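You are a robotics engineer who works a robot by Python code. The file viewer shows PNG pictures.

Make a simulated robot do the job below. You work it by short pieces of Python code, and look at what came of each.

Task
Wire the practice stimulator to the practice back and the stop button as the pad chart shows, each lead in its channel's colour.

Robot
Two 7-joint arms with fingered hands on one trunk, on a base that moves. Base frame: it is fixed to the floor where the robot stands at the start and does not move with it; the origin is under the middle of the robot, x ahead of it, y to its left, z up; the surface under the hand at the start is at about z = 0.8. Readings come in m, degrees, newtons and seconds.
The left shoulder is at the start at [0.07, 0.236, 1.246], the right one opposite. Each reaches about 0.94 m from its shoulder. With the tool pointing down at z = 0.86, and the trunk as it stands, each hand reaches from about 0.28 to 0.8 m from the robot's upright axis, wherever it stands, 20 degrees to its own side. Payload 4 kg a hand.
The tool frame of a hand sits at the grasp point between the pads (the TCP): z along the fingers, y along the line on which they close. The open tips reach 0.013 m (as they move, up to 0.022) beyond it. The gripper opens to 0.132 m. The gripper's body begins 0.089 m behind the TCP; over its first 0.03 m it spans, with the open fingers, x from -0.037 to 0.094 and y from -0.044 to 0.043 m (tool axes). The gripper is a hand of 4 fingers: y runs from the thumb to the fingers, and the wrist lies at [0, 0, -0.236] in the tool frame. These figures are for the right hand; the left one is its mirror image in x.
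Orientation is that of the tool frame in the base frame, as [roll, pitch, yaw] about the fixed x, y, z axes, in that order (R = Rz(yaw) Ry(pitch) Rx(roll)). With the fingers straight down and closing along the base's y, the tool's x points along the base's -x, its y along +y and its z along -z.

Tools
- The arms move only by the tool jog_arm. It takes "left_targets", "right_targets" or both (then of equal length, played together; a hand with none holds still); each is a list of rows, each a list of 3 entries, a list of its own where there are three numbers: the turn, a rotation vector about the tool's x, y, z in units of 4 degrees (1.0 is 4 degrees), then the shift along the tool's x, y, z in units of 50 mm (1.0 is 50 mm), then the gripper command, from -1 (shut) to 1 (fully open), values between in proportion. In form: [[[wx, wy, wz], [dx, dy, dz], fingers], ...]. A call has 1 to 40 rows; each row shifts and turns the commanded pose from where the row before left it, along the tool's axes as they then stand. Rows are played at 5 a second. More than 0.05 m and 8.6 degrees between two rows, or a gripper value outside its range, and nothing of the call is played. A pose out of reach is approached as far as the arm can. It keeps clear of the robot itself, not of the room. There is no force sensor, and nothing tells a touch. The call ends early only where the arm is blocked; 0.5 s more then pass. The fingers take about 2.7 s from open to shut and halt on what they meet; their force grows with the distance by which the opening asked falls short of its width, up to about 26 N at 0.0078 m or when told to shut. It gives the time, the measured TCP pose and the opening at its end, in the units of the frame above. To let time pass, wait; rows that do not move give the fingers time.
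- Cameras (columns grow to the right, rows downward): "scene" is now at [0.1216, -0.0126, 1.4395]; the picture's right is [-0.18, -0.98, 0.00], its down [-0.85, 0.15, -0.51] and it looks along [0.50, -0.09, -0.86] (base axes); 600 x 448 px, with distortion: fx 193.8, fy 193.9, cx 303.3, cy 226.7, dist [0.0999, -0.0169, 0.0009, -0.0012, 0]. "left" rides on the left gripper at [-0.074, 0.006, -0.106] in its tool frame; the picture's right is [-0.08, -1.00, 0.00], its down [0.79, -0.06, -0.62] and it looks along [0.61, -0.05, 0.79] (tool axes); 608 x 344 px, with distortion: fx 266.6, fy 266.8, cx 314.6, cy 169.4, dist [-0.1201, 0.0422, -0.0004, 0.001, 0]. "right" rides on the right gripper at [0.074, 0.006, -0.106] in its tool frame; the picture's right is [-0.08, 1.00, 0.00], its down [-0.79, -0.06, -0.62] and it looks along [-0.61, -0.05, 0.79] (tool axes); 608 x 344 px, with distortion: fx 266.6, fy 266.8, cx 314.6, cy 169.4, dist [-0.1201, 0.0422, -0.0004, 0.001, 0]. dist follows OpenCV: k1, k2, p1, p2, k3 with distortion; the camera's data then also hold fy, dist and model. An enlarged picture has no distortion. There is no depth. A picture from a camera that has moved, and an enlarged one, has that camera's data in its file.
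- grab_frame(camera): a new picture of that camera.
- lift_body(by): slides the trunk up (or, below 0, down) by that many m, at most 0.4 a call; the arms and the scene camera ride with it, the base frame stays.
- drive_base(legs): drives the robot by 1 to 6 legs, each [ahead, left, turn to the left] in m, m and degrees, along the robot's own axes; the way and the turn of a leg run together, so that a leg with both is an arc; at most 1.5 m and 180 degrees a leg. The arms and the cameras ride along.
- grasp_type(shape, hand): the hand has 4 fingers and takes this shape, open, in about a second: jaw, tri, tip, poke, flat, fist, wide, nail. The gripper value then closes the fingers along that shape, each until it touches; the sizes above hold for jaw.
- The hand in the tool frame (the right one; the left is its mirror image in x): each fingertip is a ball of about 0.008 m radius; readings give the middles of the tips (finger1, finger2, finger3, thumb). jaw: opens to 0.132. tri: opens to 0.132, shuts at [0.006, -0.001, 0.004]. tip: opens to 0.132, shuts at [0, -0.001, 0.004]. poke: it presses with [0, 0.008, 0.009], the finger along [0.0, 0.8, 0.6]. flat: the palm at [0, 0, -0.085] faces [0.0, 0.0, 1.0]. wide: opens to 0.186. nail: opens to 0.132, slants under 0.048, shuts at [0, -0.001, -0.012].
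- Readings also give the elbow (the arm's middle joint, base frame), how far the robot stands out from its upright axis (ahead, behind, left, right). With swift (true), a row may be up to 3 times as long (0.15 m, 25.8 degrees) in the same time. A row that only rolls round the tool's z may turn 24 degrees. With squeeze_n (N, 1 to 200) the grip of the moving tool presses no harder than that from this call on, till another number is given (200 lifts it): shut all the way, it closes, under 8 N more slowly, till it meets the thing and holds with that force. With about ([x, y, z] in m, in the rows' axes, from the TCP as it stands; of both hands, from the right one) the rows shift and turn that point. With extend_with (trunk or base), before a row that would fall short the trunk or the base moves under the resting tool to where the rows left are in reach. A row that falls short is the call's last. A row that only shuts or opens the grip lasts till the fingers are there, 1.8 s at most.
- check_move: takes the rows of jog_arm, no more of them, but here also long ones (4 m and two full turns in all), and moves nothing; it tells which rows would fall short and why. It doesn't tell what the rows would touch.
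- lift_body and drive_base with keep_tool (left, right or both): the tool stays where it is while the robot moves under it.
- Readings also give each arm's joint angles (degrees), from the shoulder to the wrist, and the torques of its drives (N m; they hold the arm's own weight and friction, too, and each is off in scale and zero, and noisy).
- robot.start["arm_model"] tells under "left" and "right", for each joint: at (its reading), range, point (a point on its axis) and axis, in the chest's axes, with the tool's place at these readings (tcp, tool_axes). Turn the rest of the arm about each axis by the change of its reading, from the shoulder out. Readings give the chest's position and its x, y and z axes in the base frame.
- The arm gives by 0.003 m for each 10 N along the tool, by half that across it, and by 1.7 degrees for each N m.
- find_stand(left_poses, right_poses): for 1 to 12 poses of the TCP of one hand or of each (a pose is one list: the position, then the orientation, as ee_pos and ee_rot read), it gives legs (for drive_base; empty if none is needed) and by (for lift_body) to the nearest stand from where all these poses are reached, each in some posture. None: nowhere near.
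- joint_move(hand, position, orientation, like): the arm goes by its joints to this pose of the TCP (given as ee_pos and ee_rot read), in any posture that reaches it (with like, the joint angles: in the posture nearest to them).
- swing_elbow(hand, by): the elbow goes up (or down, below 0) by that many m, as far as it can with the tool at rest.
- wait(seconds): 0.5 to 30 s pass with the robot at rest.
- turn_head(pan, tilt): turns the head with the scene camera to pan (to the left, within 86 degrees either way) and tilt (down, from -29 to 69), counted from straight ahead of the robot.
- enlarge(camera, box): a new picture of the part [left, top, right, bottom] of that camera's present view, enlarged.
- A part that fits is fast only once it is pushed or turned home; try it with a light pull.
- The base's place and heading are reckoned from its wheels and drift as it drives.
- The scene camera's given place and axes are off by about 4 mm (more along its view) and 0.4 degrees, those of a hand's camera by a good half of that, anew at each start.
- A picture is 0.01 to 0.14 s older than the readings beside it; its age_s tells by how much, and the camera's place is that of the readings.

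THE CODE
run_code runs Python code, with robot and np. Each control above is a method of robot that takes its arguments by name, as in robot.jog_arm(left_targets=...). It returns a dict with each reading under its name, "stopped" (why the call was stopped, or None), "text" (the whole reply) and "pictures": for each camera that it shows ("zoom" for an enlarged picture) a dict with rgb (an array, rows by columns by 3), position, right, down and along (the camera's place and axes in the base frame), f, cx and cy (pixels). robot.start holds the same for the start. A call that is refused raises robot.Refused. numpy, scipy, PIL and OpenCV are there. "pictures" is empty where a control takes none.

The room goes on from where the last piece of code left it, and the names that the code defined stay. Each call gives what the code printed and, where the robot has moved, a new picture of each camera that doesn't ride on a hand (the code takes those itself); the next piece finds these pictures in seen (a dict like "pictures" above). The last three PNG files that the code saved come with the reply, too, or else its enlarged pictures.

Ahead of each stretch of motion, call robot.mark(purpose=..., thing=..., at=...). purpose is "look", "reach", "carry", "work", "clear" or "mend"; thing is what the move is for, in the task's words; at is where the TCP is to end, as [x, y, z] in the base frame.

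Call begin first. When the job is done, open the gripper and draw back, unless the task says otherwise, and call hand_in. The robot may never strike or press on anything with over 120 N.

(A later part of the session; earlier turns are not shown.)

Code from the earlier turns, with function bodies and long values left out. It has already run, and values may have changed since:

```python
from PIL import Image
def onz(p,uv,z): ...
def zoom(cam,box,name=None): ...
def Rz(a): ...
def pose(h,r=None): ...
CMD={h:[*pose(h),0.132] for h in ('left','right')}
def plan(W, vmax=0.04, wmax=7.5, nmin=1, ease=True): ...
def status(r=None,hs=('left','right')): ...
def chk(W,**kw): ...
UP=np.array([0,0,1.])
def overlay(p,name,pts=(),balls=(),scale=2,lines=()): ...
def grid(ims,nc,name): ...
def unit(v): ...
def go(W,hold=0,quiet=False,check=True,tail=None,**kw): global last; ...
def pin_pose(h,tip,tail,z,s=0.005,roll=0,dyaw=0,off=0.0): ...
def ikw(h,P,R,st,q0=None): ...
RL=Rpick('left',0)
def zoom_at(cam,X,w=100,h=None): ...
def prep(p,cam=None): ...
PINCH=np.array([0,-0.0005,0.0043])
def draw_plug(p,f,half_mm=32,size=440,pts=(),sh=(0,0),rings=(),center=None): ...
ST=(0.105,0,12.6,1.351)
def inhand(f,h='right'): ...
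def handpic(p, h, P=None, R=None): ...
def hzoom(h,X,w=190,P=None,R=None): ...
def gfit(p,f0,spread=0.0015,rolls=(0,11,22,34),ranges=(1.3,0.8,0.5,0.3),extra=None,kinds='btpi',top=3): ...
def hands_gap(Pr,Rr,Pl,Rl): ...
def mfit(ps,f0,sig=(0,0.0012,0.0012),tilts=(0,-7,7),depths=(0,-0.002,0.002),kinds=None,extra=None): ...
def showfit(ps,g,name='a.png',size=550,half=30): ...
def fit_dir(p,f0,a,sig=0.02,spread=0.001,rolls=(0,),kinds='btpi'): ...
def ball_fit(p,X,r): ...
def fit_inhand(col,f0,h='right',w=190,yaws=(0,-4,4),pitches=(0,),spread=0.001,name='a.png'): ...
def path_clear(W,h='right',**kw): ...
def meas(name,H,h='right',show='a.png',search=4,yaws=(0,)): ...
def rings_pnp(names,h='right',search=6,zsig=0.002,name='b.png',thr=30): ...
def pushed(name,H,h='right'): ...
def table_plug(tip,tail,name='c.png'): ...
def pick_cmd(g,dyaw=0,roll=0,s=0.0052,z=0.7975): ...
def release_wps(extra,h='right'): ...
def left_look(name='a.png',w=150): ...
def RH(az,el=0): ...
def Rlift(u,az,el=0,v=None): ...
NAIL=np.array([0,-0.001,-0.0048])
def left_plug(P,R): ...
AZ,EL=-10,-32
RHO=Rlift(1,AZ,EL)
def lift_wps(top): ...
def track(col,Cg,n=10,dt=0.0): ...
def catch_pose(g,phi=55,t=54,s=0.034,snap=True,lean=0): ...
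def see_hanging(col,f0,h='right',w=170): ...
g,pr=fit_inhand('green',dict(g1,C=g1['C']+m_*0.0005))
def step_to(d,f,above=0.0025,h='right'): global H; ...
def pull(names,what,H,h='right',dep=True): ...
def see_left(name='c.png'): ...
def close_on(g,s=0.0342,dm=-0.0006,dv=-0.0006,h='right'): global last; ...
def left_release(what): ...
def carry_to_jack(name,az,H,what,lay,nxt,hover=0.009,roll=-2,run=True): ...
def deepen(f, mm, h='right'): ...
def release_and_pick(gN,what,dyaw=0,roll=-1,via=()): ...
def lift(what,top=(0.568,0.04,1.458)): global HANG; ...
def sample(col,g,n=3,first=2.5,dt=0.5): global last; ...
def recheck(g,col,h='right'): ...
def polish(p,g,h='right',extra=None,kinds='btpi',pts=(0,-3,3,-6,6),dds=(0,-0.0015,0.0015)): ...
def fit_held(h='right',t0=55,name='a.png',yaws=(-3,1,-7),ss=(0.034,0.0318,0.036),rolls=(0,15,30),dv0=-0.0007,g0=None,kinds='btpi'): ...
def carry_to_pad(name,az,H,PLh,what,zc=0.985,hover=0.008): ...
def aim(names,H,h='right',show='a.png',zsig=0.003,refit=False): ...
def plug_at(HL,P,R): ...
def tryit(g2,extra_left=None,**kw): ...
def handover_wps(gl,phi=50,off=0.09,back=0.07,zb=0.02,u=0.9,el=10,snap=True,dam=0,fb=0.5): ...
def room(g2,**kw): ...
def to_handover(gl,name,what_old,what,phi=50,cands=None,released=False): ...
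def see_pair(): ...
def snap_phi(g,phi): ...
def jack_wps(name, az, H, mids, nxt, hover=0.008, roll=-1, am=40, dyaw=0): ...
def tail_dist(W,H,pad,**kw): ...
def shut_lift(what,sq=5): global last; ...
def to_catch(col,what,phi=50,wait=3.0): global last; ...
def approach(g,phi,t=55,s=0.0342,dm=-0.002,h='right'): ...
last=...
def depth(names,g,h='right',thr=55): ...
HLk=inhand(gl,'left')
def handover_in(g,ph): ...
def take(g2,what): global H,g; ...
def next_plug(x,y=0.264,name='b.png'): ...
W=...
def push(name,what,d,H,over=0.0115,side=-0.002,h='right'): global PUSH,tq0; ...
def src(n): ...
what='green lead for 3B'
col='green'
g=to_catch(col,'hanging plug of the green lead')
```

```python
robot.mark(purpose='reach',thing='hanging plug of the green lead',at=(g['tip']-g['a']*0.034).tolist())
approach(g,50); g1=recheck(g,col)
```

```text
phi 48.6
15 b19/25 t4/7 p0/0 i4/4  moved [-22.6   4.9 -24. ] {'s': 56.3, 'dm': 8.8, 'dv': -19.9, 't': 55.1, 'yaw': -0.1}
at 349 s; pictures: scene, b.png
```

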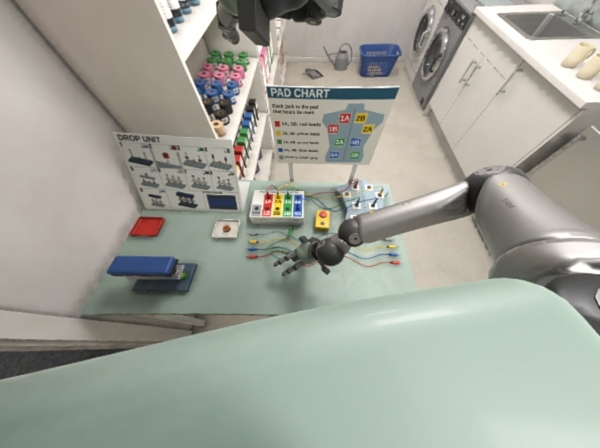

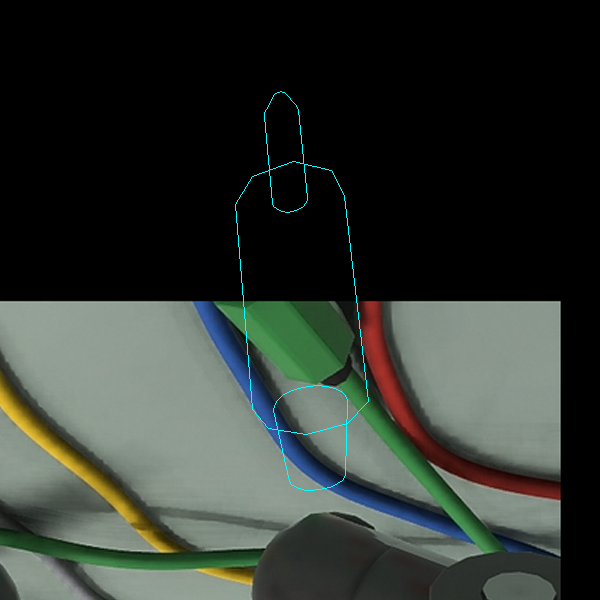

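```python
status()
overlay(prep(zoom_at('scene',np.array([0.57,0.02,0.80]),130)),'a.png')
r=robot.grab_frame(camera='right'); Image.fromarray(r['pictures']['right']['rgb']).resize((1216,688),Image.LANCZOS).save('b.png')
r=robot.grab_frame(camera='left'); Image.fromarray(r['pictures']['left']['rgb']).resize((1216,688),Image.LANCZOS).save('c.png')
```

```text
t 348.9 stopped None chest [0.1047, 0.0012, 1.3511]
left [0.568  0.0426 1.4576] err mm [ 0.   2.6 -0.4] deg [-0.1  0.   0.3] w 0.0 q [156.5, 19.6, -94.4, 122.6, -65.5, 3.2, -87.4]
    tips [[-22.7, 79.7, 3.0], [0.6, 4.0, -13.6], [23.0, 79.9, 2.9], [-0.5, -9.4, -12.4]] tq [8.51, 2.45, 3.66, -6.91, -0.13, -0.98, -0.21]
right [0.5272 0.045  0.8608] err mm [ 0.3  0.8 -1.4] deg [ 0.5 -0.1 -0.5] w 0.0249 q [65.2, 40.0, -112.7, 121.7, -23.4, -53.8, 10.5]
    tips [[22.9, 103.0, -11.8], [0.3, 19.4, 5.3], [-23.4, 102.9, -12.1], [-0.7, -21.3, 3.2]] tq [13.91, -0.31, 4.91, 2.9, 1.17, 0.09, 0.13]
at 350 s; pictures: a.png, b.png, c.png
```

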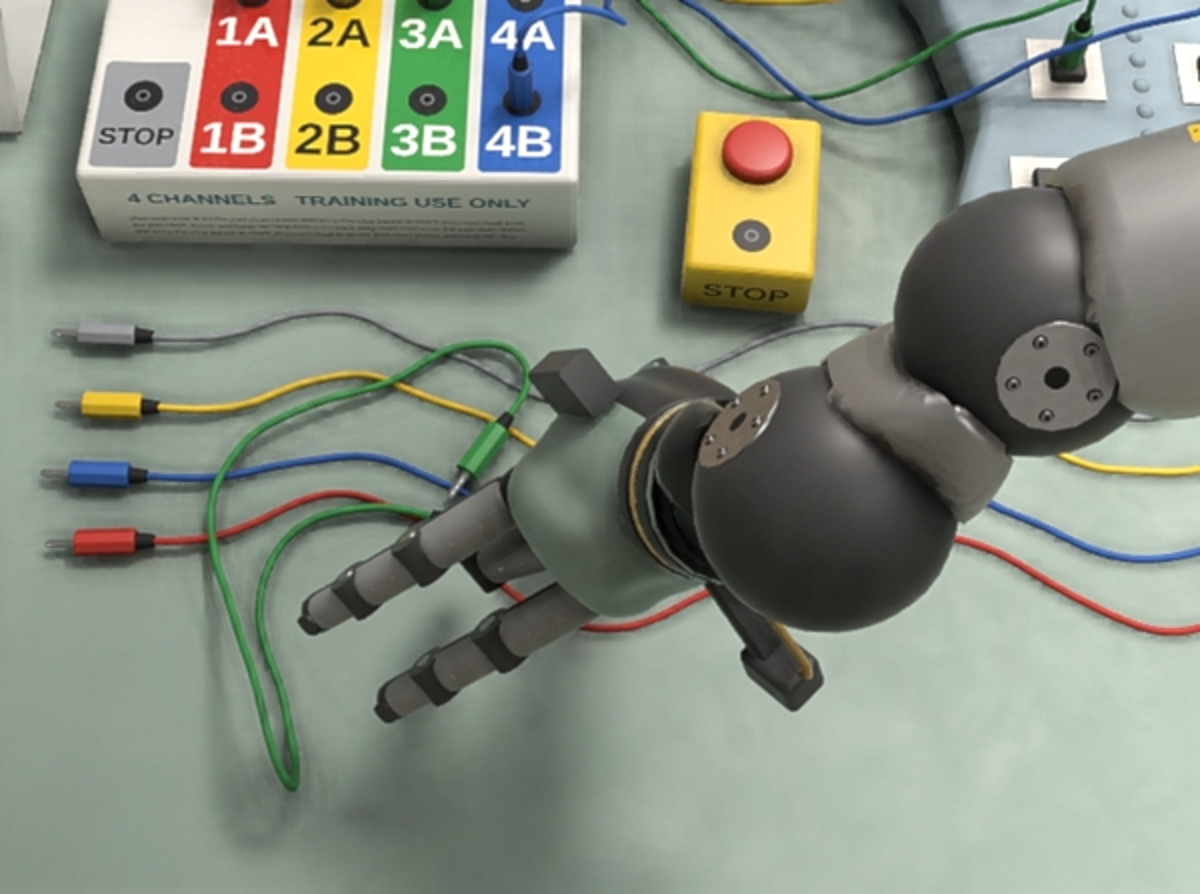

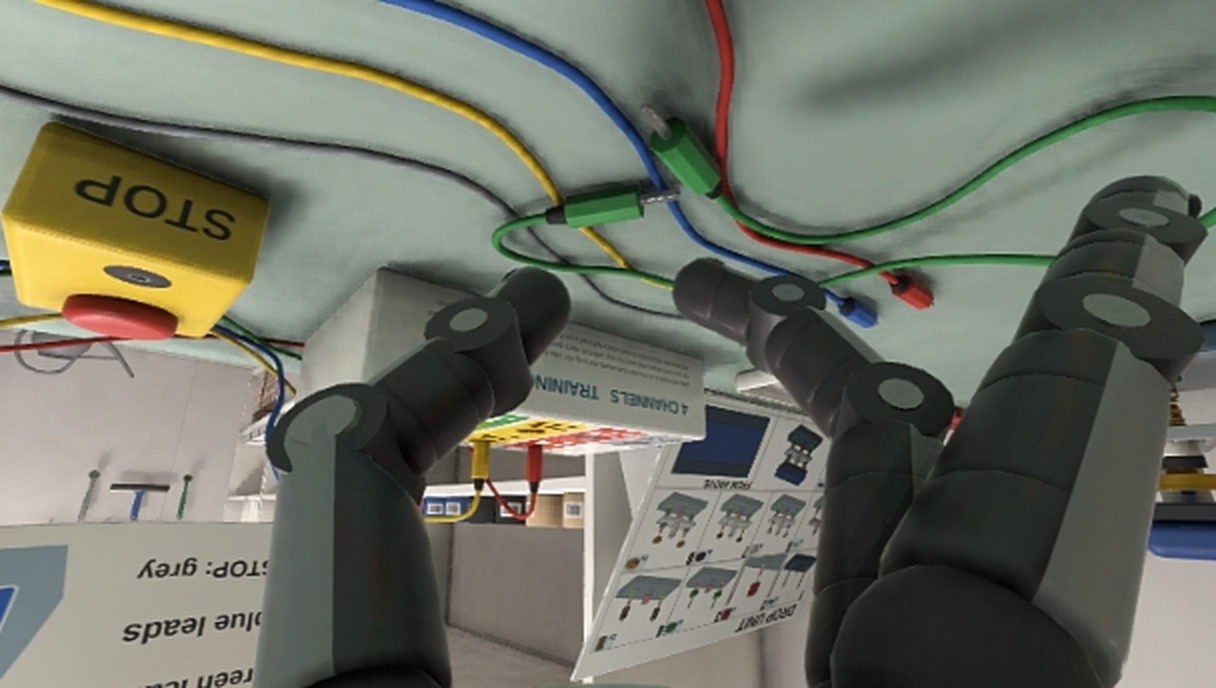

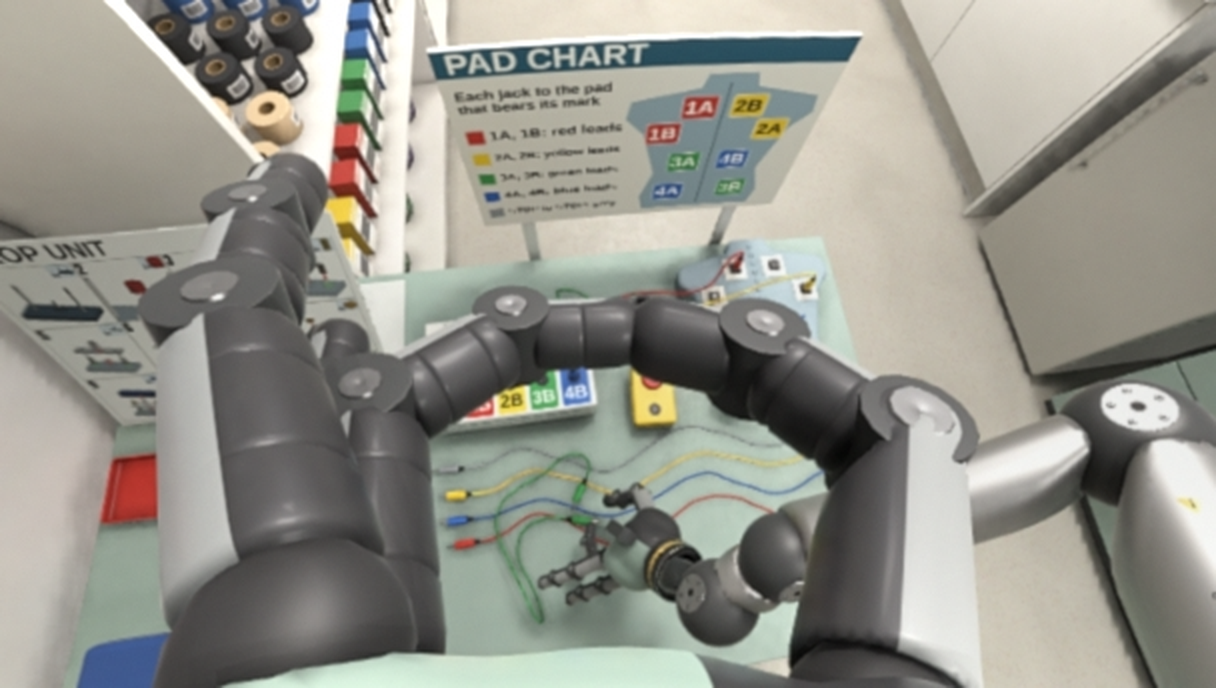

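```python
pr=prep(robot.grab_frame(camera='right')['pictures']['right'])
for nm,uv in [('A tip',(680/2,195/2)),('A tail',(547/2,217/2)),('B tip',(648/2,108/2)),('B tail',(722/2,198/2))]:
    print(nm,onz(pr,uv,0.806).round(4))
zr=hzoom('right',np.array([0.54,0.075,0.806]),170); overlay(zr,'a.png')
zs=prep(zoom_at('scene',np.array([0.55,0.085,0.806]),50)); overlay(zs,'b.png')
zl=hzoom('left',np.array([0.54,0.085,0.806]),60); overlay(zl,'c.png')
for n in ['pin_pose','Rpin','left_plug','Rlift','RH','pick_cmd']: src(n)
```

```text
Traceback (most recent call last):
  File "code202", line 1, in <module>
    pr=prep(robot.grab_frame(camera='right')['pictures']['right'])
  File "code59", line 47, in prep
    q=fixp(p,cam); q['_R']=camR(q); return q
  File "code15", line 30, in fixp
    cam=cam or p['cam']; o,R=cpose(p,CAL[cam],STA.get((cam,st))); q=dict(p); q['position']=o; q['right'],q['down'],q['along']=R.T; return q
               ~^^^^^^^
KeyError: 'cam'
at 350 s; pictures: none, as the robot has not moved
```

```python
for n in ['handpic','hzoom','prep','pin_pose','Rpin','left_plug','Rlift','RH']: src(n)
pr=handpic(robot.grab_frame(camera='right')['pictures']['right'],'right')
for nm,uv in [('A tip',(680/2,195/2)),('A tail',(547/2,217/2)),('B tip',(648/2,108/2)),('B tail',(722/2,198/2))]:
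    print(nm,onz(pr,uv,0.806).round(4))
zr=hzoom('right',np.array([0.54,0.075,0.806]),170); overlay(zr,'a.png')
zs=prep(zoom_at('scene',np.array([0.55,0.085,0.806]),100)); overlay(zs,'b.png')
zl=hzoom('left',np.array([0.54,0.085,0.806]),102); overlay(zl,'c.png')
```

```text
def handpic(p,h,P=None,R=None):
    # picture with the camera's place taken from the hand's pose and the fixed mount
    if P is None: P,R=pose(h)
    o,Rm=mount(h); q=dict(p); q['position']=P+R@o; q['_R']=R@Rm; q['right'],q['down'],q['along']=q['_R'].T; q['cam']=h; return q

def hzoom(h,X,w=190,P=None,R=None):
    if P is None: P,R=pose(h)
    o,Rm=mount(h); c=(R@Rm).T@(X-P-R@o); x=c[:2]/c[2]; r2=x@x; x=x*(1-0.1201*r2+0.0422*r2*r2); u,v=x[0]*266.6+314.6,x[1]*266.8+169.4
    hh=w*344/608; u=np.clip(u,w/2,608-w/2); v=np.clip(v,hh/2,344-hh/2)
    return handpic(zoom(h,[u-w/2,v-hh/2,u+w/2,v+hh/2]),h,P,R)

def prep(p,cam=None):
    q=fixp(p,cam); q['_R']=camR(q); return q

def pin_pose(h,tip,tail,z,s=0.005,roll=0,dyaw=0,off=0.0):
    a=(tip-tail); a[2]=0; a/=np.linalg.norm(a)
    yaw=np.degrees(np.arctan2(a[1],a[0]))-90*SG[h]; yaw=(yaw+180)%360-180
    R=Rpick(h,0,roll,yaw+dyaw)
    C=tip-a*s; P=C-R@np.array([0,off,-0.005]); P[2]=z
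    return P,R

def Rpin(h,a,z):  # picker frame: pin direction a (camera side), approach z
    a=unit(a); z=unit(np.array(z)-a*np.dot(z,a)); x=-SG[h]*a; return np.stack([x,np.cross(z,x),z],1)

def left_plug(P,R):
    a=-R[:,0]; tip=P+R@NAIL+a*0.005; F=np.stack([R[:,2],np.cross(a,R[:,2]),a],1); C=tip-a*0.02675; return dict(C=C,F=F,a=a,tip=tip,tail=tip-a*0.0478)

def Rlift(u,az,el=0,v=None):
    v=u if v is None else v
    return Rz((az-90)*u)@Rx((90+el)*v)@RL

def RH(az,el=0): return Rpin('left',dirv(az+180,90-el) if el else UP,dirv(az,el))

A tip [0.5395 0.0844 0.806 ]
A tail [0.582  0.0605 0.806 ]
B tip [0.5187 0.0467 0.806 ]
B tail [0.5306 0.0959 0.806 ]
at 350 s; pictures: a.png, b.png, c.png
```

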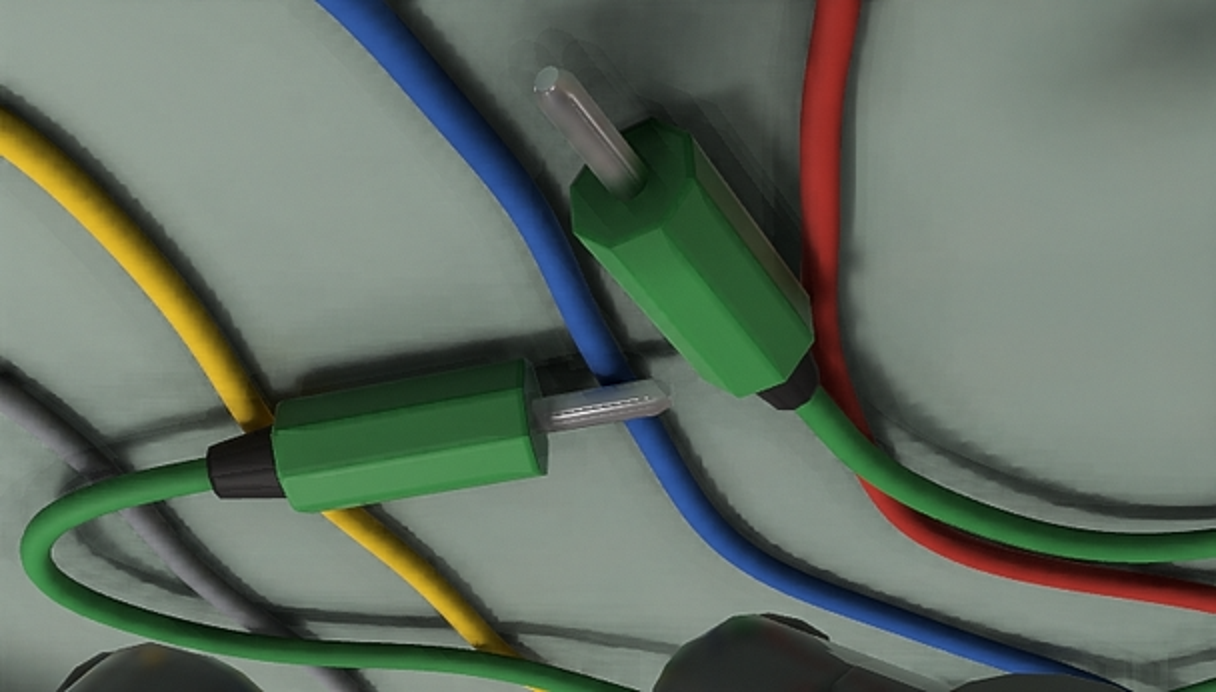

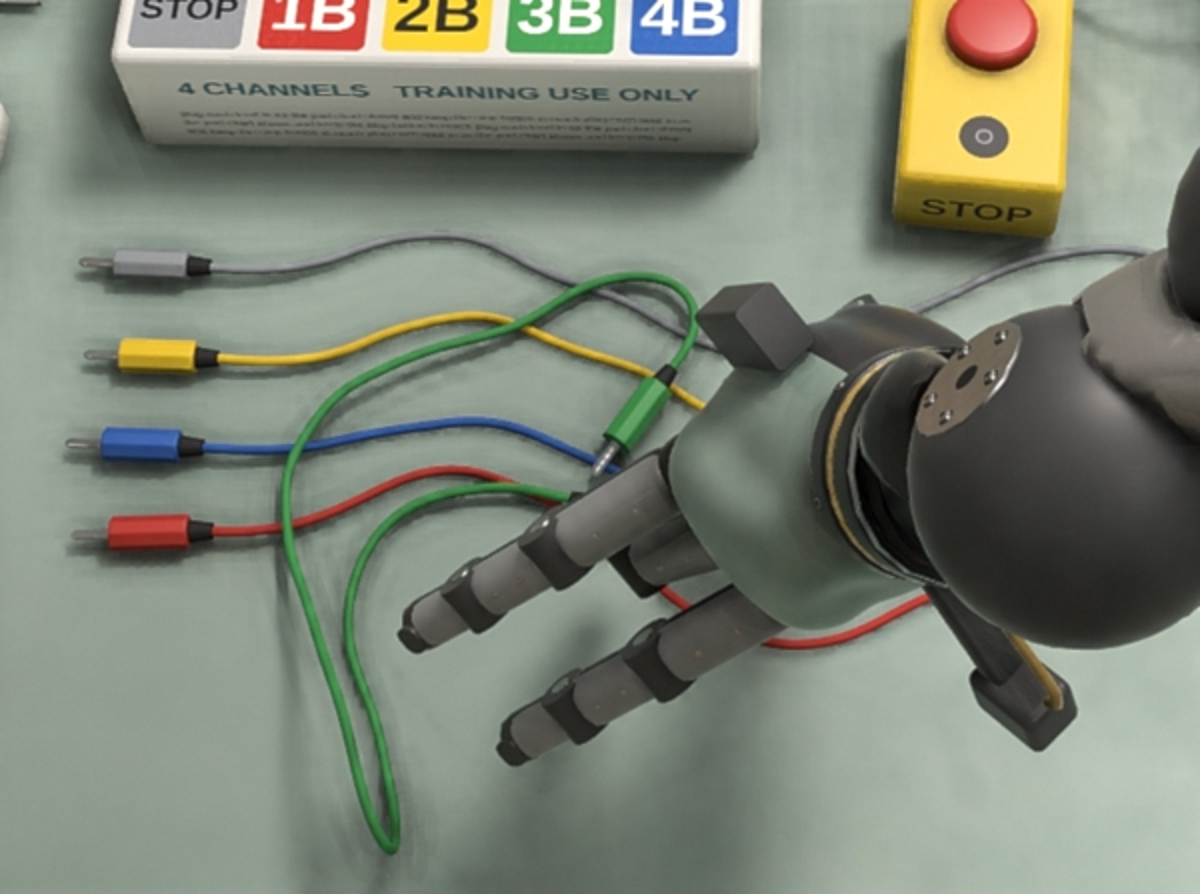

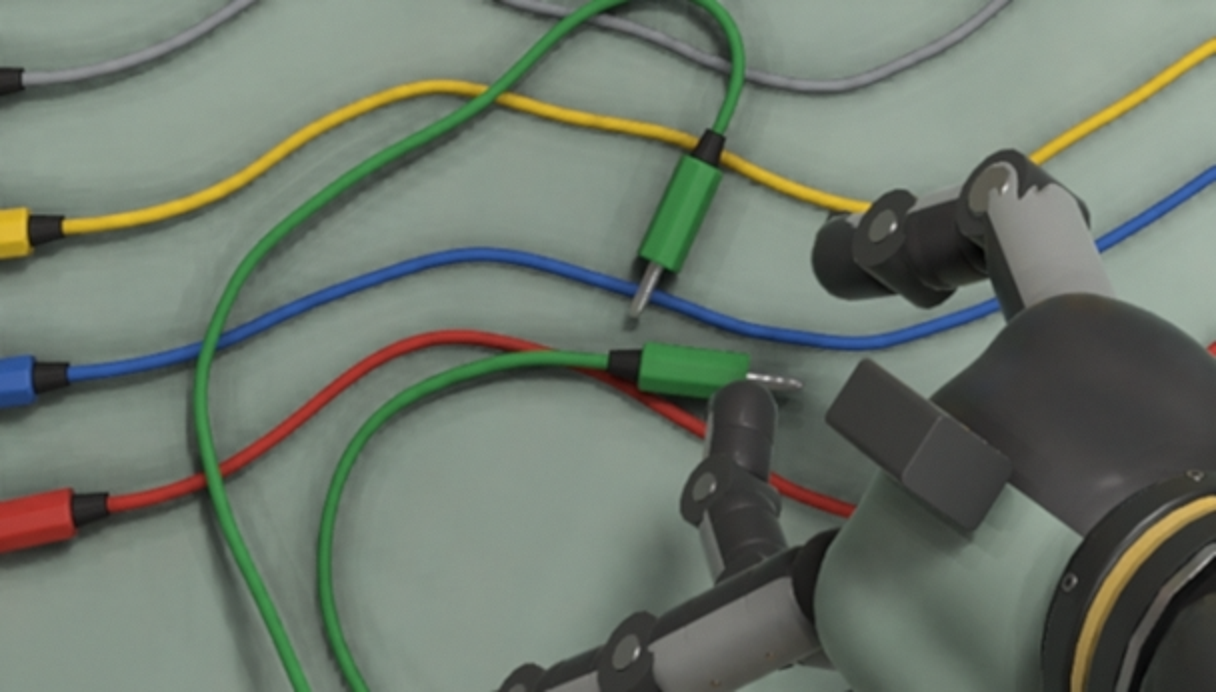

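```python
print('NAIL',NAIL,'PINCH',PINCH,'HLk',{k:(v*1000).round(1) for k,v in HLk.items() if k in('tip','a')})
am=robot.start['arm_model']['left']; print(am if len(str(am))<1500 else [ (j['range']) for j in am['joints']] if 'joints' in am else str(am)[:1500])
tipB=np.array([0.5187,0.0467,0.8055]); tailB=np.array([0.5306,0.0959,0.8055]); a=unit(tipB-tailB); F=np.stack([UP,np.cross(a,UP),a],1)
zr=hzoom('right',tipB-a*0.022,190)
gB=gfit(zr,dict(C=tipB-a*0.02675,a=a,F=F),spread=0.002,rolls=(0,11,22,34),ranges=(2.0,1.2,0.8,0.5,0.3),extra=lambda C,F:np.r_[F[2,2]/0.1,(C[2]-0.8055)/0.002])
print(round(gB['score']),gB['n'],gB['tip'],gB['tail'],gB['a'].round(3))
tipA=np.array([0.5395,0.0844,0.8055]); tailA=np.array([0.582,0.0605,0.808]); a=unit(tipA-tailA); F=np.stack([unit(UP-a*a[2]),unit(np.cross(a,UP)),a],1)
zr2=hzoom('right',tipA-a*0.022,190)
gA=gfit(zr2,dict(C=tipA-a*0.02675,a=a,F=F),spread=0.002,rolls=(0,11,22,34),ranges=(2.0,1.2,0.8,0.5,0.3),extra=lambda C,F:np.r_[F[2,2]/0.2,(C[2]-0.807)/0.002])
print(round(gA['score']),gA['n'],gA['tip'],gA['tail'],gA['a'].round(3))
grid([draw_plug(zr,gB,size=550,half_mm=35),draw_plug(zr2,gA,size=550,half_mm=35)],2,'a.png')
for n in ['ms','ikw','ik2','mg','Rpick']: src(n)
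```

```text
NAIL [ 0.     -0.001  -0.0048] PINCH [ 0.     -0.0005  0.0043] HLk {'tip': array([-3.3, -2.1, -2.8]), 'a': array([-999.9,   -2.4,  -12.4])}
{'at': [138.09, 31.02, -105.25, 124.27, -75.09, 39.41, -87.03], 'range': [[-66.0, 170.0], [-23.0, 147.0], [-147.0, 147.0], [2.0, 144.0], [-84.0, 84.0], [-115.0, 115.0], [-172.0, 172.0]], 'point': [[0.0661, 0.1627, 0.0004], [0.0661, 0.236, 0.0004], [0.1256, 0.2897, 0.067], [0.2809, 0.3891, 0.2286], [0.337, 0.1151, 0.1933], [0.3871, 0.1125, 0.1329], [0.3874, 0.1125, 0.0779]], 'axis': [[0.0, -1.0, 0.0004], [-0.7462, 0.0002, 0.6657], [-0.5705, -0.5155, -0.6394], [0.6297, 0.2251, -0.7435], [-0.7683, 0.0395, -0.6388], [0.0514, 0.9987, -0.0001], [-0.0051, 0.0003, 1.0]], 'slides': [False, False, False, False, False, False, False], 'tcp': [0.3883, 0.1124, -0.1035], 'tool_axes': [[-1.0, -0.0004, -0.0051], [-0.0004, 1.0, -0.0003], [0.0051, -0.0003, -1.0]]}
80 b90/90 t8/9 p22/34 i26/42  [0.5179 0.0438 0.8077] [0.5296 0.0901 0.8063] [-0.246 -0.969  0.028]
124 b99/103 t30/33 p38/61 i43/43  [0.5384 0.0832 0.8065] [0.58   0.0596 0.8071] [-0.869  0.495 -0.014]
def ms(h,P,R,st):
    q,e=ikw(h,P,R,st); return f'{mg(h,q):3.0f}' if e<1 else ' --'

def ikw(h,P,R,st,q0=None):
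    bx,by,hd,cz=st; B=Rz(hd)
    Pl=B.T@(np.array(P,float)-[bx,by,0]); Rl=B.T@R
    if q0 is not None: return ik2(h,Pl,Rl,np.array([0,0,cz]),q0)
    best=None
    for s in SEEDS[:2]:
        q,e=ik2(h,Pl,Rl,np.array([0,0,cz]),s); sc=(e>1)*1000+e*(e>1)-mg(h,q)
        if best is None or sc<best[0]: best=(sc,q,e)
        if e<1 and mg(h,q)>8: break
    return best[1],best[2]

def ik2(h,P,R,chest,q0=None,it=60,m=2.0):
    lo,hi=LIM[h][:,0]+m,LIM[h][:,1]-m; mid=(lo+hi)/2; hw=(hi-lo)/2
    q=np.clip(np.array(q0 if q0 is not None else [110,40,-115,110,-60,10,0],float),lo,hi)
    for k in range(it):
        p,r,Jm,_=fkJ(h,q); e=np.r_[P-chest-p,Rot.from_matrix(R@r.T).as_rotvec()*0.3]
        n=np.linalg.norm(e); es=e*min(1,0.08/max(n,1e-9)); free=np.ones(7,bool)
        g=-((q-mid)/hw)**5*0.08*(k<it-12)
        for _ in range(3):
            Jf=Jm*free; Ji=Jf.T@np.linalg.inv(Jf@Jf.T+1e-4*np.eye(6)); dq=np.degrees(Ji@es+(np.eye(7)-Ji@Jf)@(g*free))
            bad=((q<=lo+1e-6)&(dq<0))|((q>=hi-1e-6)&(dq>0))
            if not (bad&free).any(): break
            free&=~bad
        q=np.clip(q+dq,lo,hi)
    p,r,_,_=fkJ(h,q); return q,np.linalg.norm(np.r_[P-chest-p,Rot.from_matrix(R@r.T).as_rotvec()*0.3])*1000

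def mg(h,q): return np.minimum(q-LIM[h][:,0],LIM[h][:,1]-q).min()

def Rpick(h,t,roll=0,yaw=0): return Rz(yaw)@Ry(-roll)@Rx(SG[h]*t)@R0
at 350 s; pictures: a.png
```

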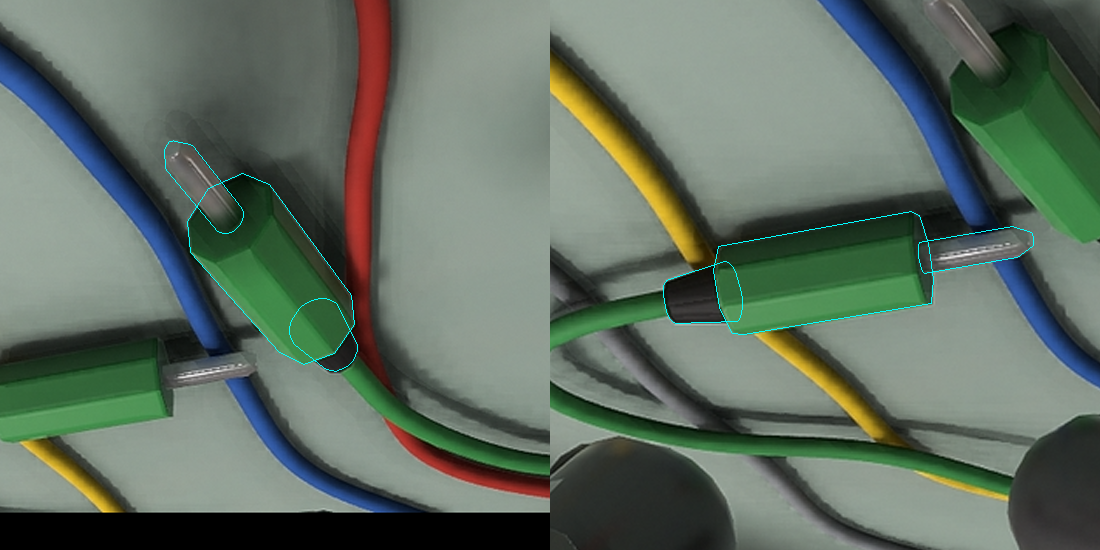

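```python
print(ST,AZ,EL); print(RL.round(2)); print(RHO.round(2))
tipB=gB['tip'].copy(); tailB=gB['tail'].copy()
Ph,Rh=pin_pose('left',tipB.copy(),tailB.copy(),0.835,roll=-1,dyaw=0); print(Ph,Rh.round(2))
q,e=ikw('left',Ph,Rh,ST,q0=[81,29,-125,101,-53,-14,134]); print(q.round(0),e)
Ph2,Rh2=pin_pose('left',tipB.copy(),tailB.copy(),0.7975,roll=-1,dyaw=0)
q,e=ikw('left',Ph2,Rh2,ST,q0=q); print(q.round(0),e)
yawB=np.degrees(np.arctan2(gB['a'][1],gB['a'][0]))-90; yawB%=360; print('yaw',yawB)
def Rdown(u,v,w): return Rlift(u,AZ,EL,v)@Rz(-yawB*w)
Pl,Rl,_=CMD['left']; Pc,Rc,wc=CMD['right']
lw=[(np.array([0.575,0.06,1.34]),Rdown(1,1,0.0),0.009),(np.array([0.56,0.08,1.2]),Rdown(0.65,0.6,0.15),0.009),(np.array([0.54,0.075,1.06]),Rdown(0.25,0.2,0.45),0.009),(np.array([0.525,0.06,0.95]),Rdown(0.0,0.0,0.8),0.009),(Ph+[0.002,0,0.04],Rh,0.009),(Ph,Rh,0.009)]
PW2=np.array([0.53,-0.21,0.95]); mR=-unit(np.r_[Rc[:2,0],0])
rw=[(Pc-mR*0.02+[0,-0.04,0.05],Rc,wc),(np.array([0.52,-0.13,0.94]),Rc,wc)]+[(PW2,Rc,wc)]*4
W={'left':lw,'right':rw}; path_clear(W,vmax=0.045,wmax=8.3); r=chk(W,vmax=0.045,wmax=8.3)
```

```text
(0.105, 0, 12.6, 1.351) -10 -32
[[ 0. -1.  0.]
 [-1.  0.  0.]
 [ 0.  0. -1.]]
[[-0.52  0.17  0.84]
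 [ 0.09  0.98 -0.15]
 [-0.85  0.   -0.53]]
[0.5192 0.0486 0.835 ] [[ 0.25  0.97  0.02]
 [ 0.97 -0.25 -0.  ]
 [ 0.    0.02 -1.  ]]
[  71.    4. -105.   86.  -73.  -18.  145.] 2.3841834660282387e-13
[  64.    4. -101.   80.  -72.  -24.  138.] 1.9163527994921833e-13
yaw 165.72785910901115
max x 0.56 min z 0.848 hands gap 81 rows 43
Traceback (most recent call last):
  File "code205", line 13, in <module>
    W={'left':lw,'right':rw}; path_clear(W,vmax=0.045,wmax=8.3); r=chk(W,vmax=0.045,wmax=8.3)
                                                                   ~~~^^^^^^^^^^^^^^^^^^^^^^^
  File "code11", line 50, in chk
    rows,PS=plan(W,**kw); r=robot.check_move(**rows); print(len(list(rows.values())[0]),'rows:',r['text']); return r
                            ~~~~~~~~~~~~~~~~^^^^^^^^
Refused: the rows must be a list of 1 to 40 entries
at 350 s; pictures: none, as the robot has not moved
```

```python
lw=[(np.array([0.57,0.065,1.30]),Rdown(0.85,0.85,0.12),0.009),(np.array([0.555,0.08,1.17]),Rdown(0.52,0.5,0.36),0.009),(np.array([0.535,0.07,1.04]),Rdown(0.2,0.18,0.62),0.009),(np.array([0.523,0.055,0.93]),Rdown(0.0,0.0,0.88),0.009),(Ph+[0.001,0,0.035],Rh,0.009),(Ph,Rh,0.009)]
W={'left':lw,'right':rw}; path_clear(W,vmax=0.045,wmax=8.3); r=chk(W,vmax=0.045,wmax=8.3)
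pp,rr=plan(W,vmax=0.045,wmax=8.3)[1]['left']; q=np.array(last['left_joint angles'],float)
for k,(P,R) in enumerate(zip(pp,rr)):
    q,e=ikw('left',P,R,ST,q0=q)
    if k%4==0: print(k,P.round(3),q.round(0),round(e,1))
```

```text
max x 0.56 min z 0.845 hands gap 80 rows 40
40 rows: every row is in reach
left fingertips at the last pose, as now bent (base frame): [[0.589, 0.011, 0.832], [0.521, 0.051, 0.846], [0.6, 0.055, 0.832], [0.511, 0.054, 0.848]]
right fingertips at the last pose, as now bent (base frame): [[0.437, -0.161, 0.94], [0.518, -0.195, 0.942], [0.461, -0.132, 0.965], [0.549, -0.223, 0.945]]
0 [0.568 0.043 1.438] [151.  18. -91. 123. -71.  -0. -83.] 0.0
4 [0.57  0.065 1.303] [ 148.    6. -102.  128.  -71.   -4.  -44.] 0.0
8 [0.567 0.074 1.24 ] [ 145.   -4. -108.  123.  -71.    3.  -15.] 0.0
12 [0.559 0.079 1.196] [ 141.   -8. -111.  117.  -71.   11.    8.] 0.0
16 [0.552 0.08  1.15 ] [ 134.   -9. -114.  111.  -70.   16.   30.] 0.0
20 [0.544 0.076 1.102] [ 127.  -10. -116.  107.  -69.   18.   54.] 0.0
24 [0.537 0.072 1.055] [ 118.   -6. -117.  104.  -68.   16.   78.] 0.0
28 [0.531 0.066 1.01 ] [ 108.   -3. -116.  102.  -68.   12.  102.] 0.0
32 [0.526 0.06  0.964] [  99.    0. -113.  100.  -68.    5.  125.] 0.0
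36 [0.521 0.051 0.901] [  84.    3. -109.   95.  -71.   -8.  146.] 0.0
at 350 s; pictures: scene
```

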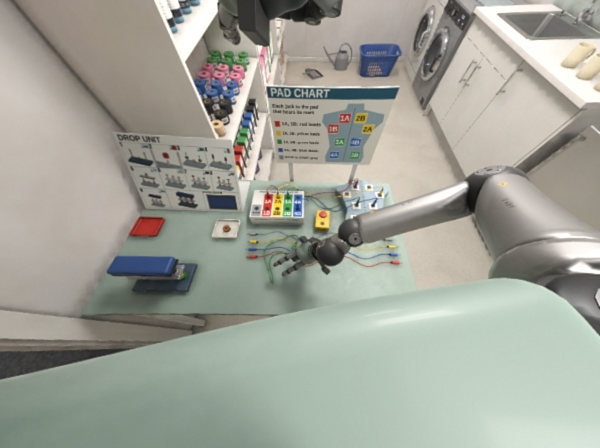

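```python
robot.mark(purpose='mend',thing='fallen green lead',at=Ph.tolist())
go(W,vmax=0.045,wmax=8.3,quiet=True); status()
gN=table_plug(tipB,tailB)
overlay(hzoom('left',tipB,400),'a.png')
```

```text
t 358.7 stopped None chest [0.1056, -0.0018, 1.3531]
left [0.5179 0.0526 0.8348] err mm [-1.3  4.  -0.2] deg [-0.1  0.  -0. ] w 0.0093 q [81.0, 0.6, -117.9, 89.9, -61.3, -9.9, 152.3]
    tips [[-23.1, 101.8, -12.5], [-0.3, 12.1, -11.3], [23.3, 101.6, -12.3], [-0.4, -13.9, -12.4]] tq [18.34, -2.61, 7.84, 1.15, -0.08, -0.02, -0.17]
right [ 0.5297 -0.2101  0.9465] err mm [-0.3 -0.1 -3.5] deg [ 0.6  0.1 -0.4] w 0.0249 q [71.4, 95.9, -112.3, 138.1, -21.4, -23.4, -19.3]
    tips [[22.9, 103.0, -11.8], [0.3, 19.4, 5.3], [-23.4, 102.9, -12.1], [-0.7, -21.3, 3.2]] tq [5.46, 2.58, 3.87, 2.3, 1.28, 0.36, 0.16]
table plug 86 b76/77 t21/21 p33/55 i23/31  tip [0.5182 0.0457 0.8049] a [-0.235 -0.971 -0.01 ]
at 359 s; pictures: scene, c.png, a.png
```

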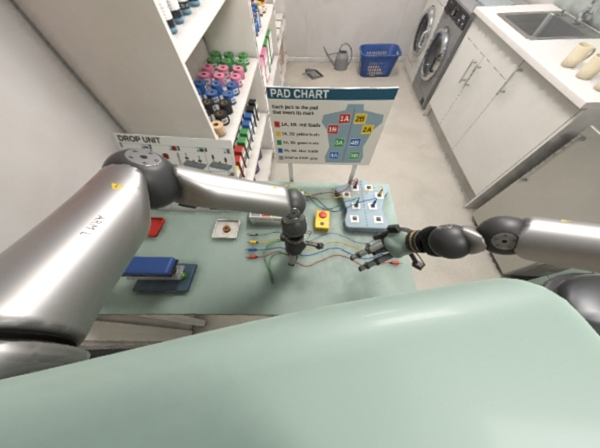

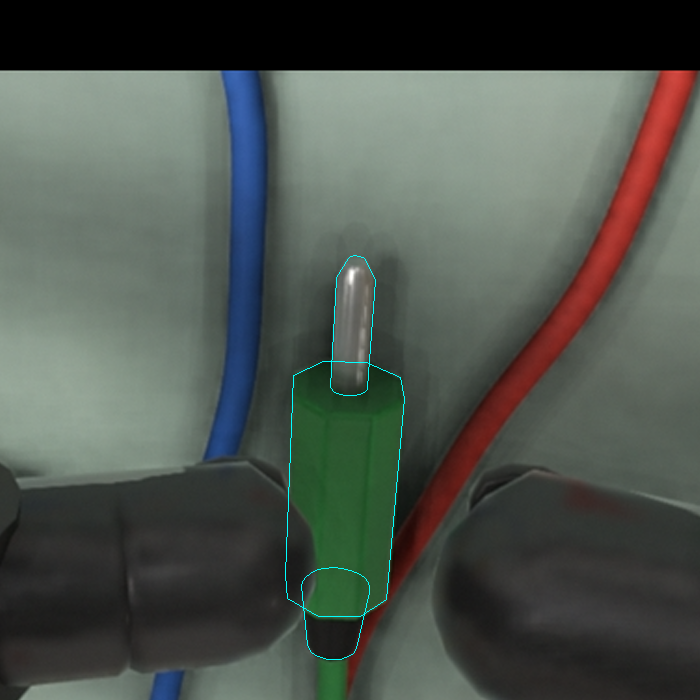

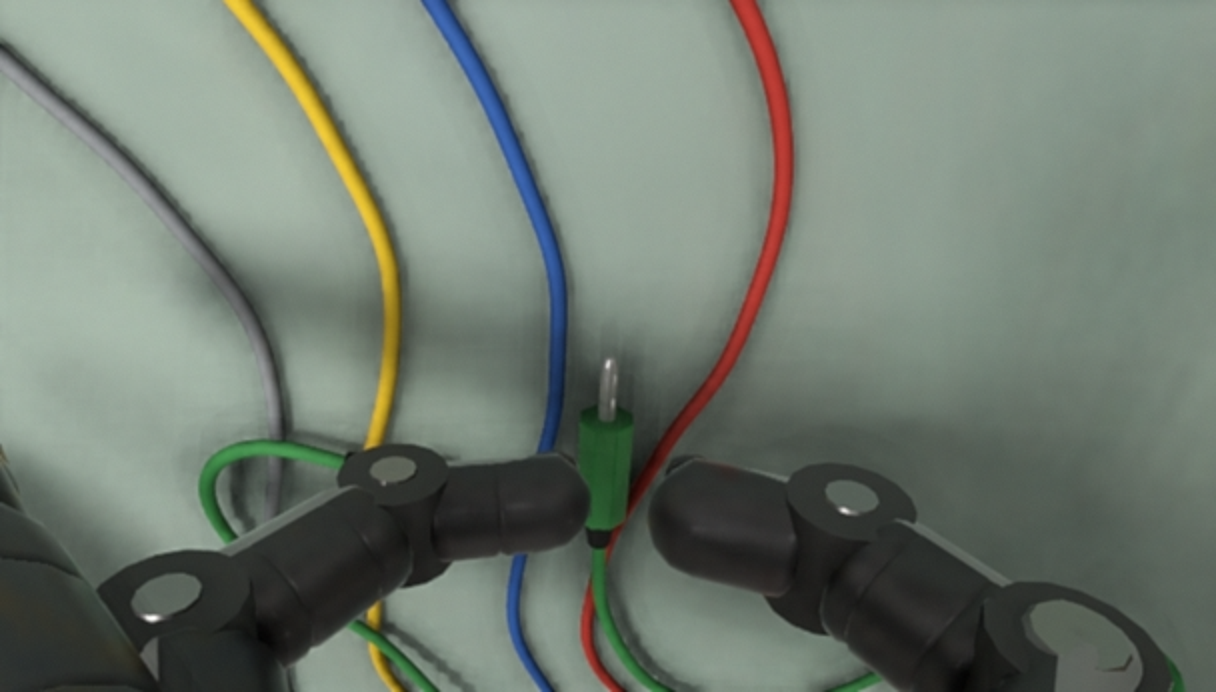

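```python
Pk,Rk=pick_cmd(gN,dyaw=0,roll=-1,s=0.0058); Pk=Pk-Rk[:,1]*0.0004
robot.mark(purpose='mend',thing='fallen green lead',at=Pk.tolist())
go({'left':[(np.r_[Pk[:2],0.822],Rk,0.0058),(Pk,Rk,0.0058)]},vmax=0.012,quiet=True); status(hs=['left']); z0=left_look()
```

```text
t 360.0 stopped None chest [0.1051, -0.0017, 1.3541]
left [0.5212 0.0519 0.8   ] err mm [0.9 4.4 2.5] deg [ 0.   0.1 -0.2] w 0.0059 q [75.0, 0.3, -116.9, 83.7, -61.1, -13.0, 147.4]
    tips [[-23.1, 100.9, -10.7], [-0.2, 10.9, -10.6], [22.2, 101.2, -10.7], [-0.3, -12.2, -12.0]] tq [17.35, -3.26, 7.04, 0.93, -0.03, -0.14, -0.11]
at 360 s; pictures: scene, a.png
```

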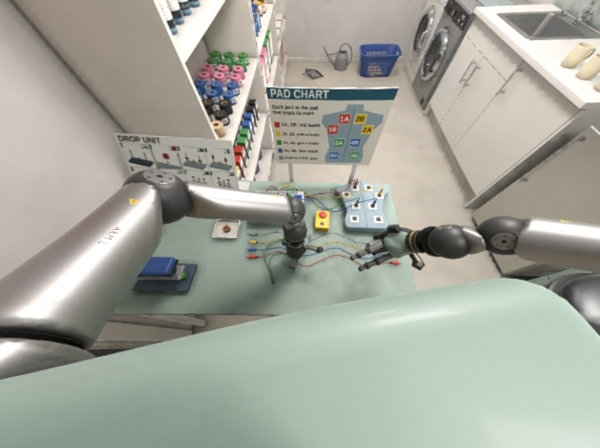

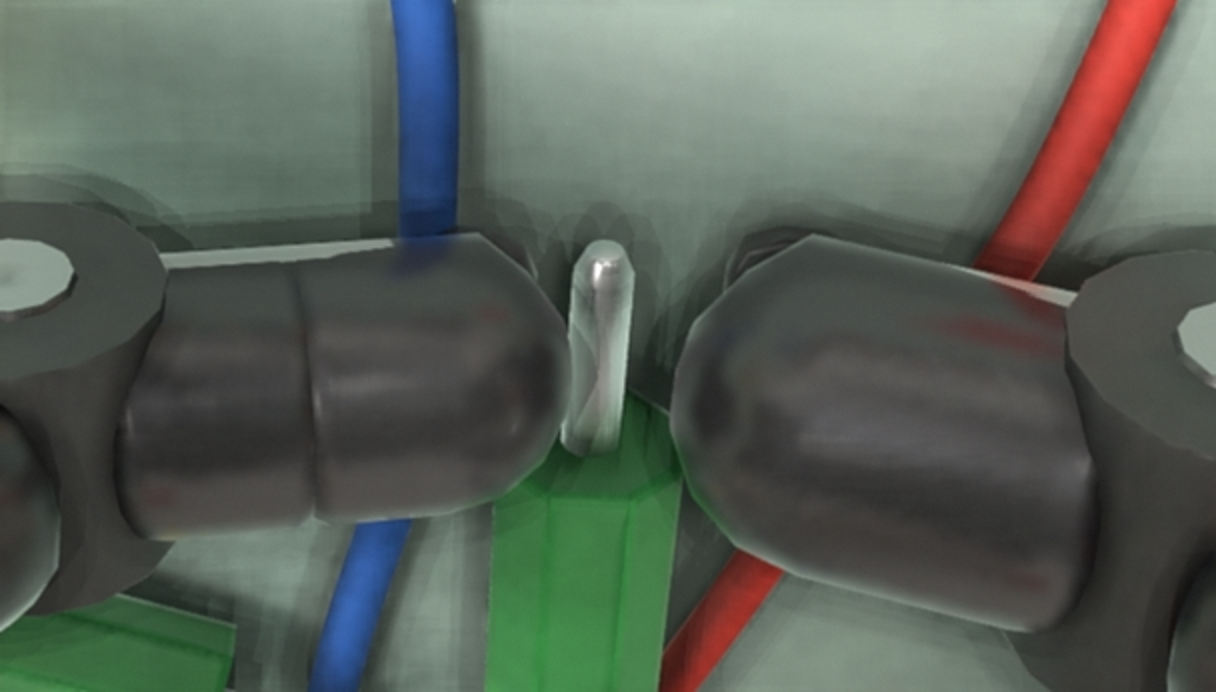

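```python
P,R=pose('left'); zz=hzoom('right',P,102); overlay(zz,'b.png')
f0=left_plug(P,R); p=hzoom('left',f0['C'],190); a=f0['a']
gg=gfit(p,dict(C=gN['C'],a=gN['a'],F=gN['F']),spread=0.002,rolls=(0,),ranges=(2.0,1.2,0.8,0.5,0.3),extra=lambda C,F:np.r_[F[2,2]/0.02])
print(round(gg['score']),gg['n'],(inhand(gg,'left')['tip']*1000).round(1)); draw_plug(p,gg,size=700,half_mm=30).save('a.png')
```

```text
83 b72/81 t15/15 p44/49 i28/32  [-5.8  0.6 -5.6]
at 360 s; pictures: b.png, a.png
```

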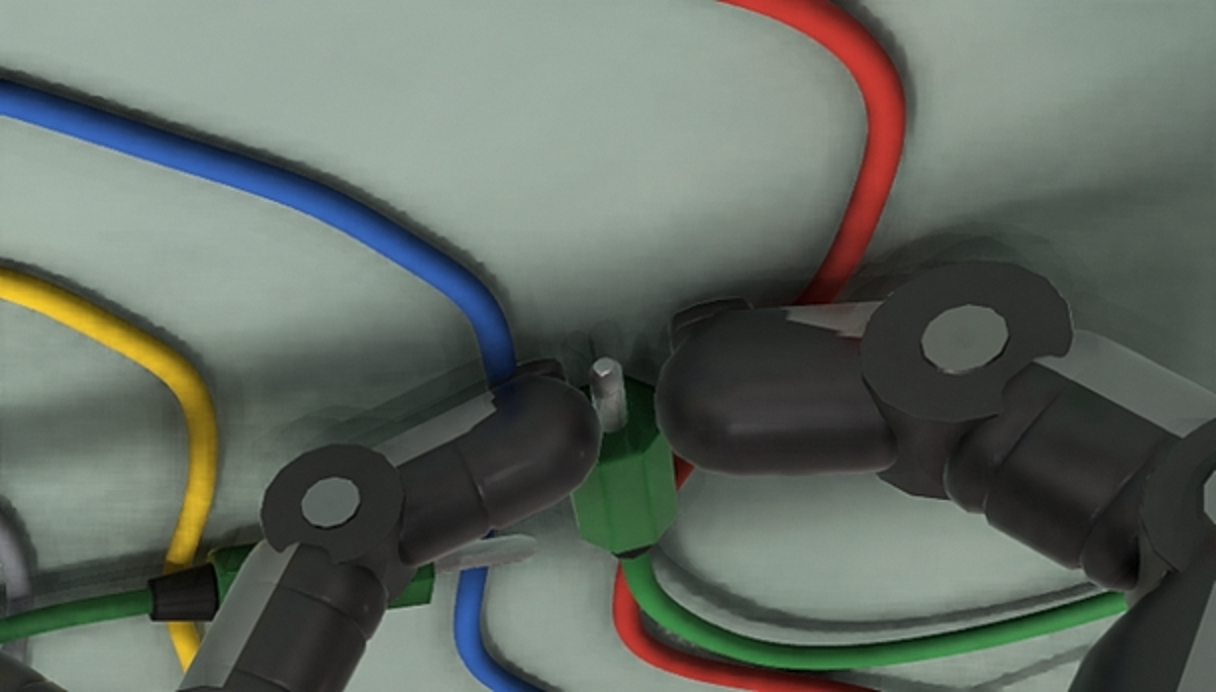

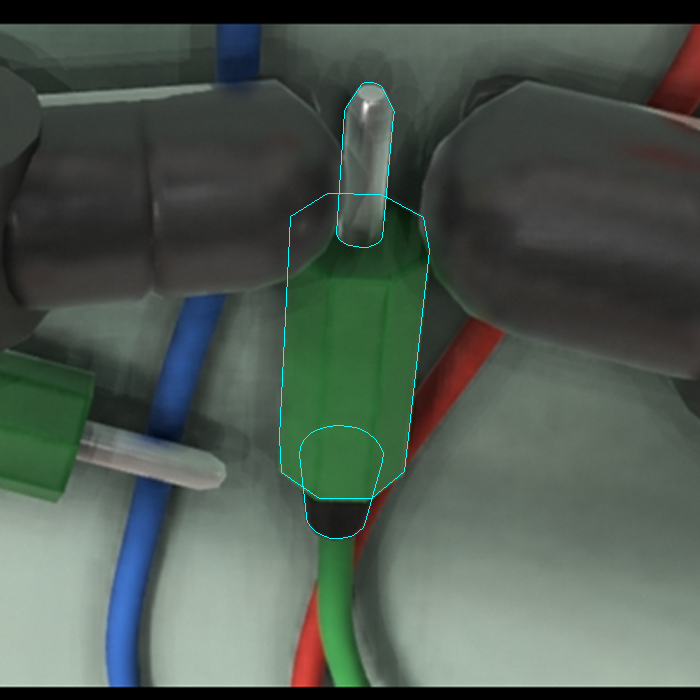

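```python
PINS=[]
def pinlook(name='c.png',keep=4):
    z=zoom('left',[314-51,150-29,314+51,150+29]) if False else hzoom('left',pose('left')[0]+pose('left')[1]@np.array([0.003,0,-0.005]),150)
    im=Image.fromarray((np.clip(z['rgb']/255.*1.5,0,1)**0.7*255).astype(np.uint8)); w,h=im.size
    im=im.crop((int(w*0.5-h*0.25),int(h*0.15),int(w*0.5+h*0.25),h)).resize((300,510),Image.LANCZOS)
    from PIL import ImageDraw
    d=ImageDraw.Draw(im); d.text((4,4),'t=%.1f'%last['t'],fill=(255,255,0))
    for y in range(0,510,30): d.line([(0,y),(10,y)],fill=(255,255,0)); d.line([(290,y),(300,y)],fill=(255,255,0))
    PINS.append(im); S=PINS[-keep:]; out=Image.new('RGB',(300*len(S),510))
    for i,x in enumerate(S): out.paste(x,(300*i,0))
    out.save(name); print('left tips',(np.array(last['left_fingertips'])[[1,3]]*1000).round(1).tolist())
pinlook()
shut_lift('fallen green lead'); pinlook()
```

```text
left tips [[-0.2, 10.9, -10.6], [-0.3, -12.2, -12.0]]
left tips [[0.1, 6.3, -10.8], [-0.5, -8.7, -13.6]]
at 362 s; pictures: scene, a.png, c.png
```

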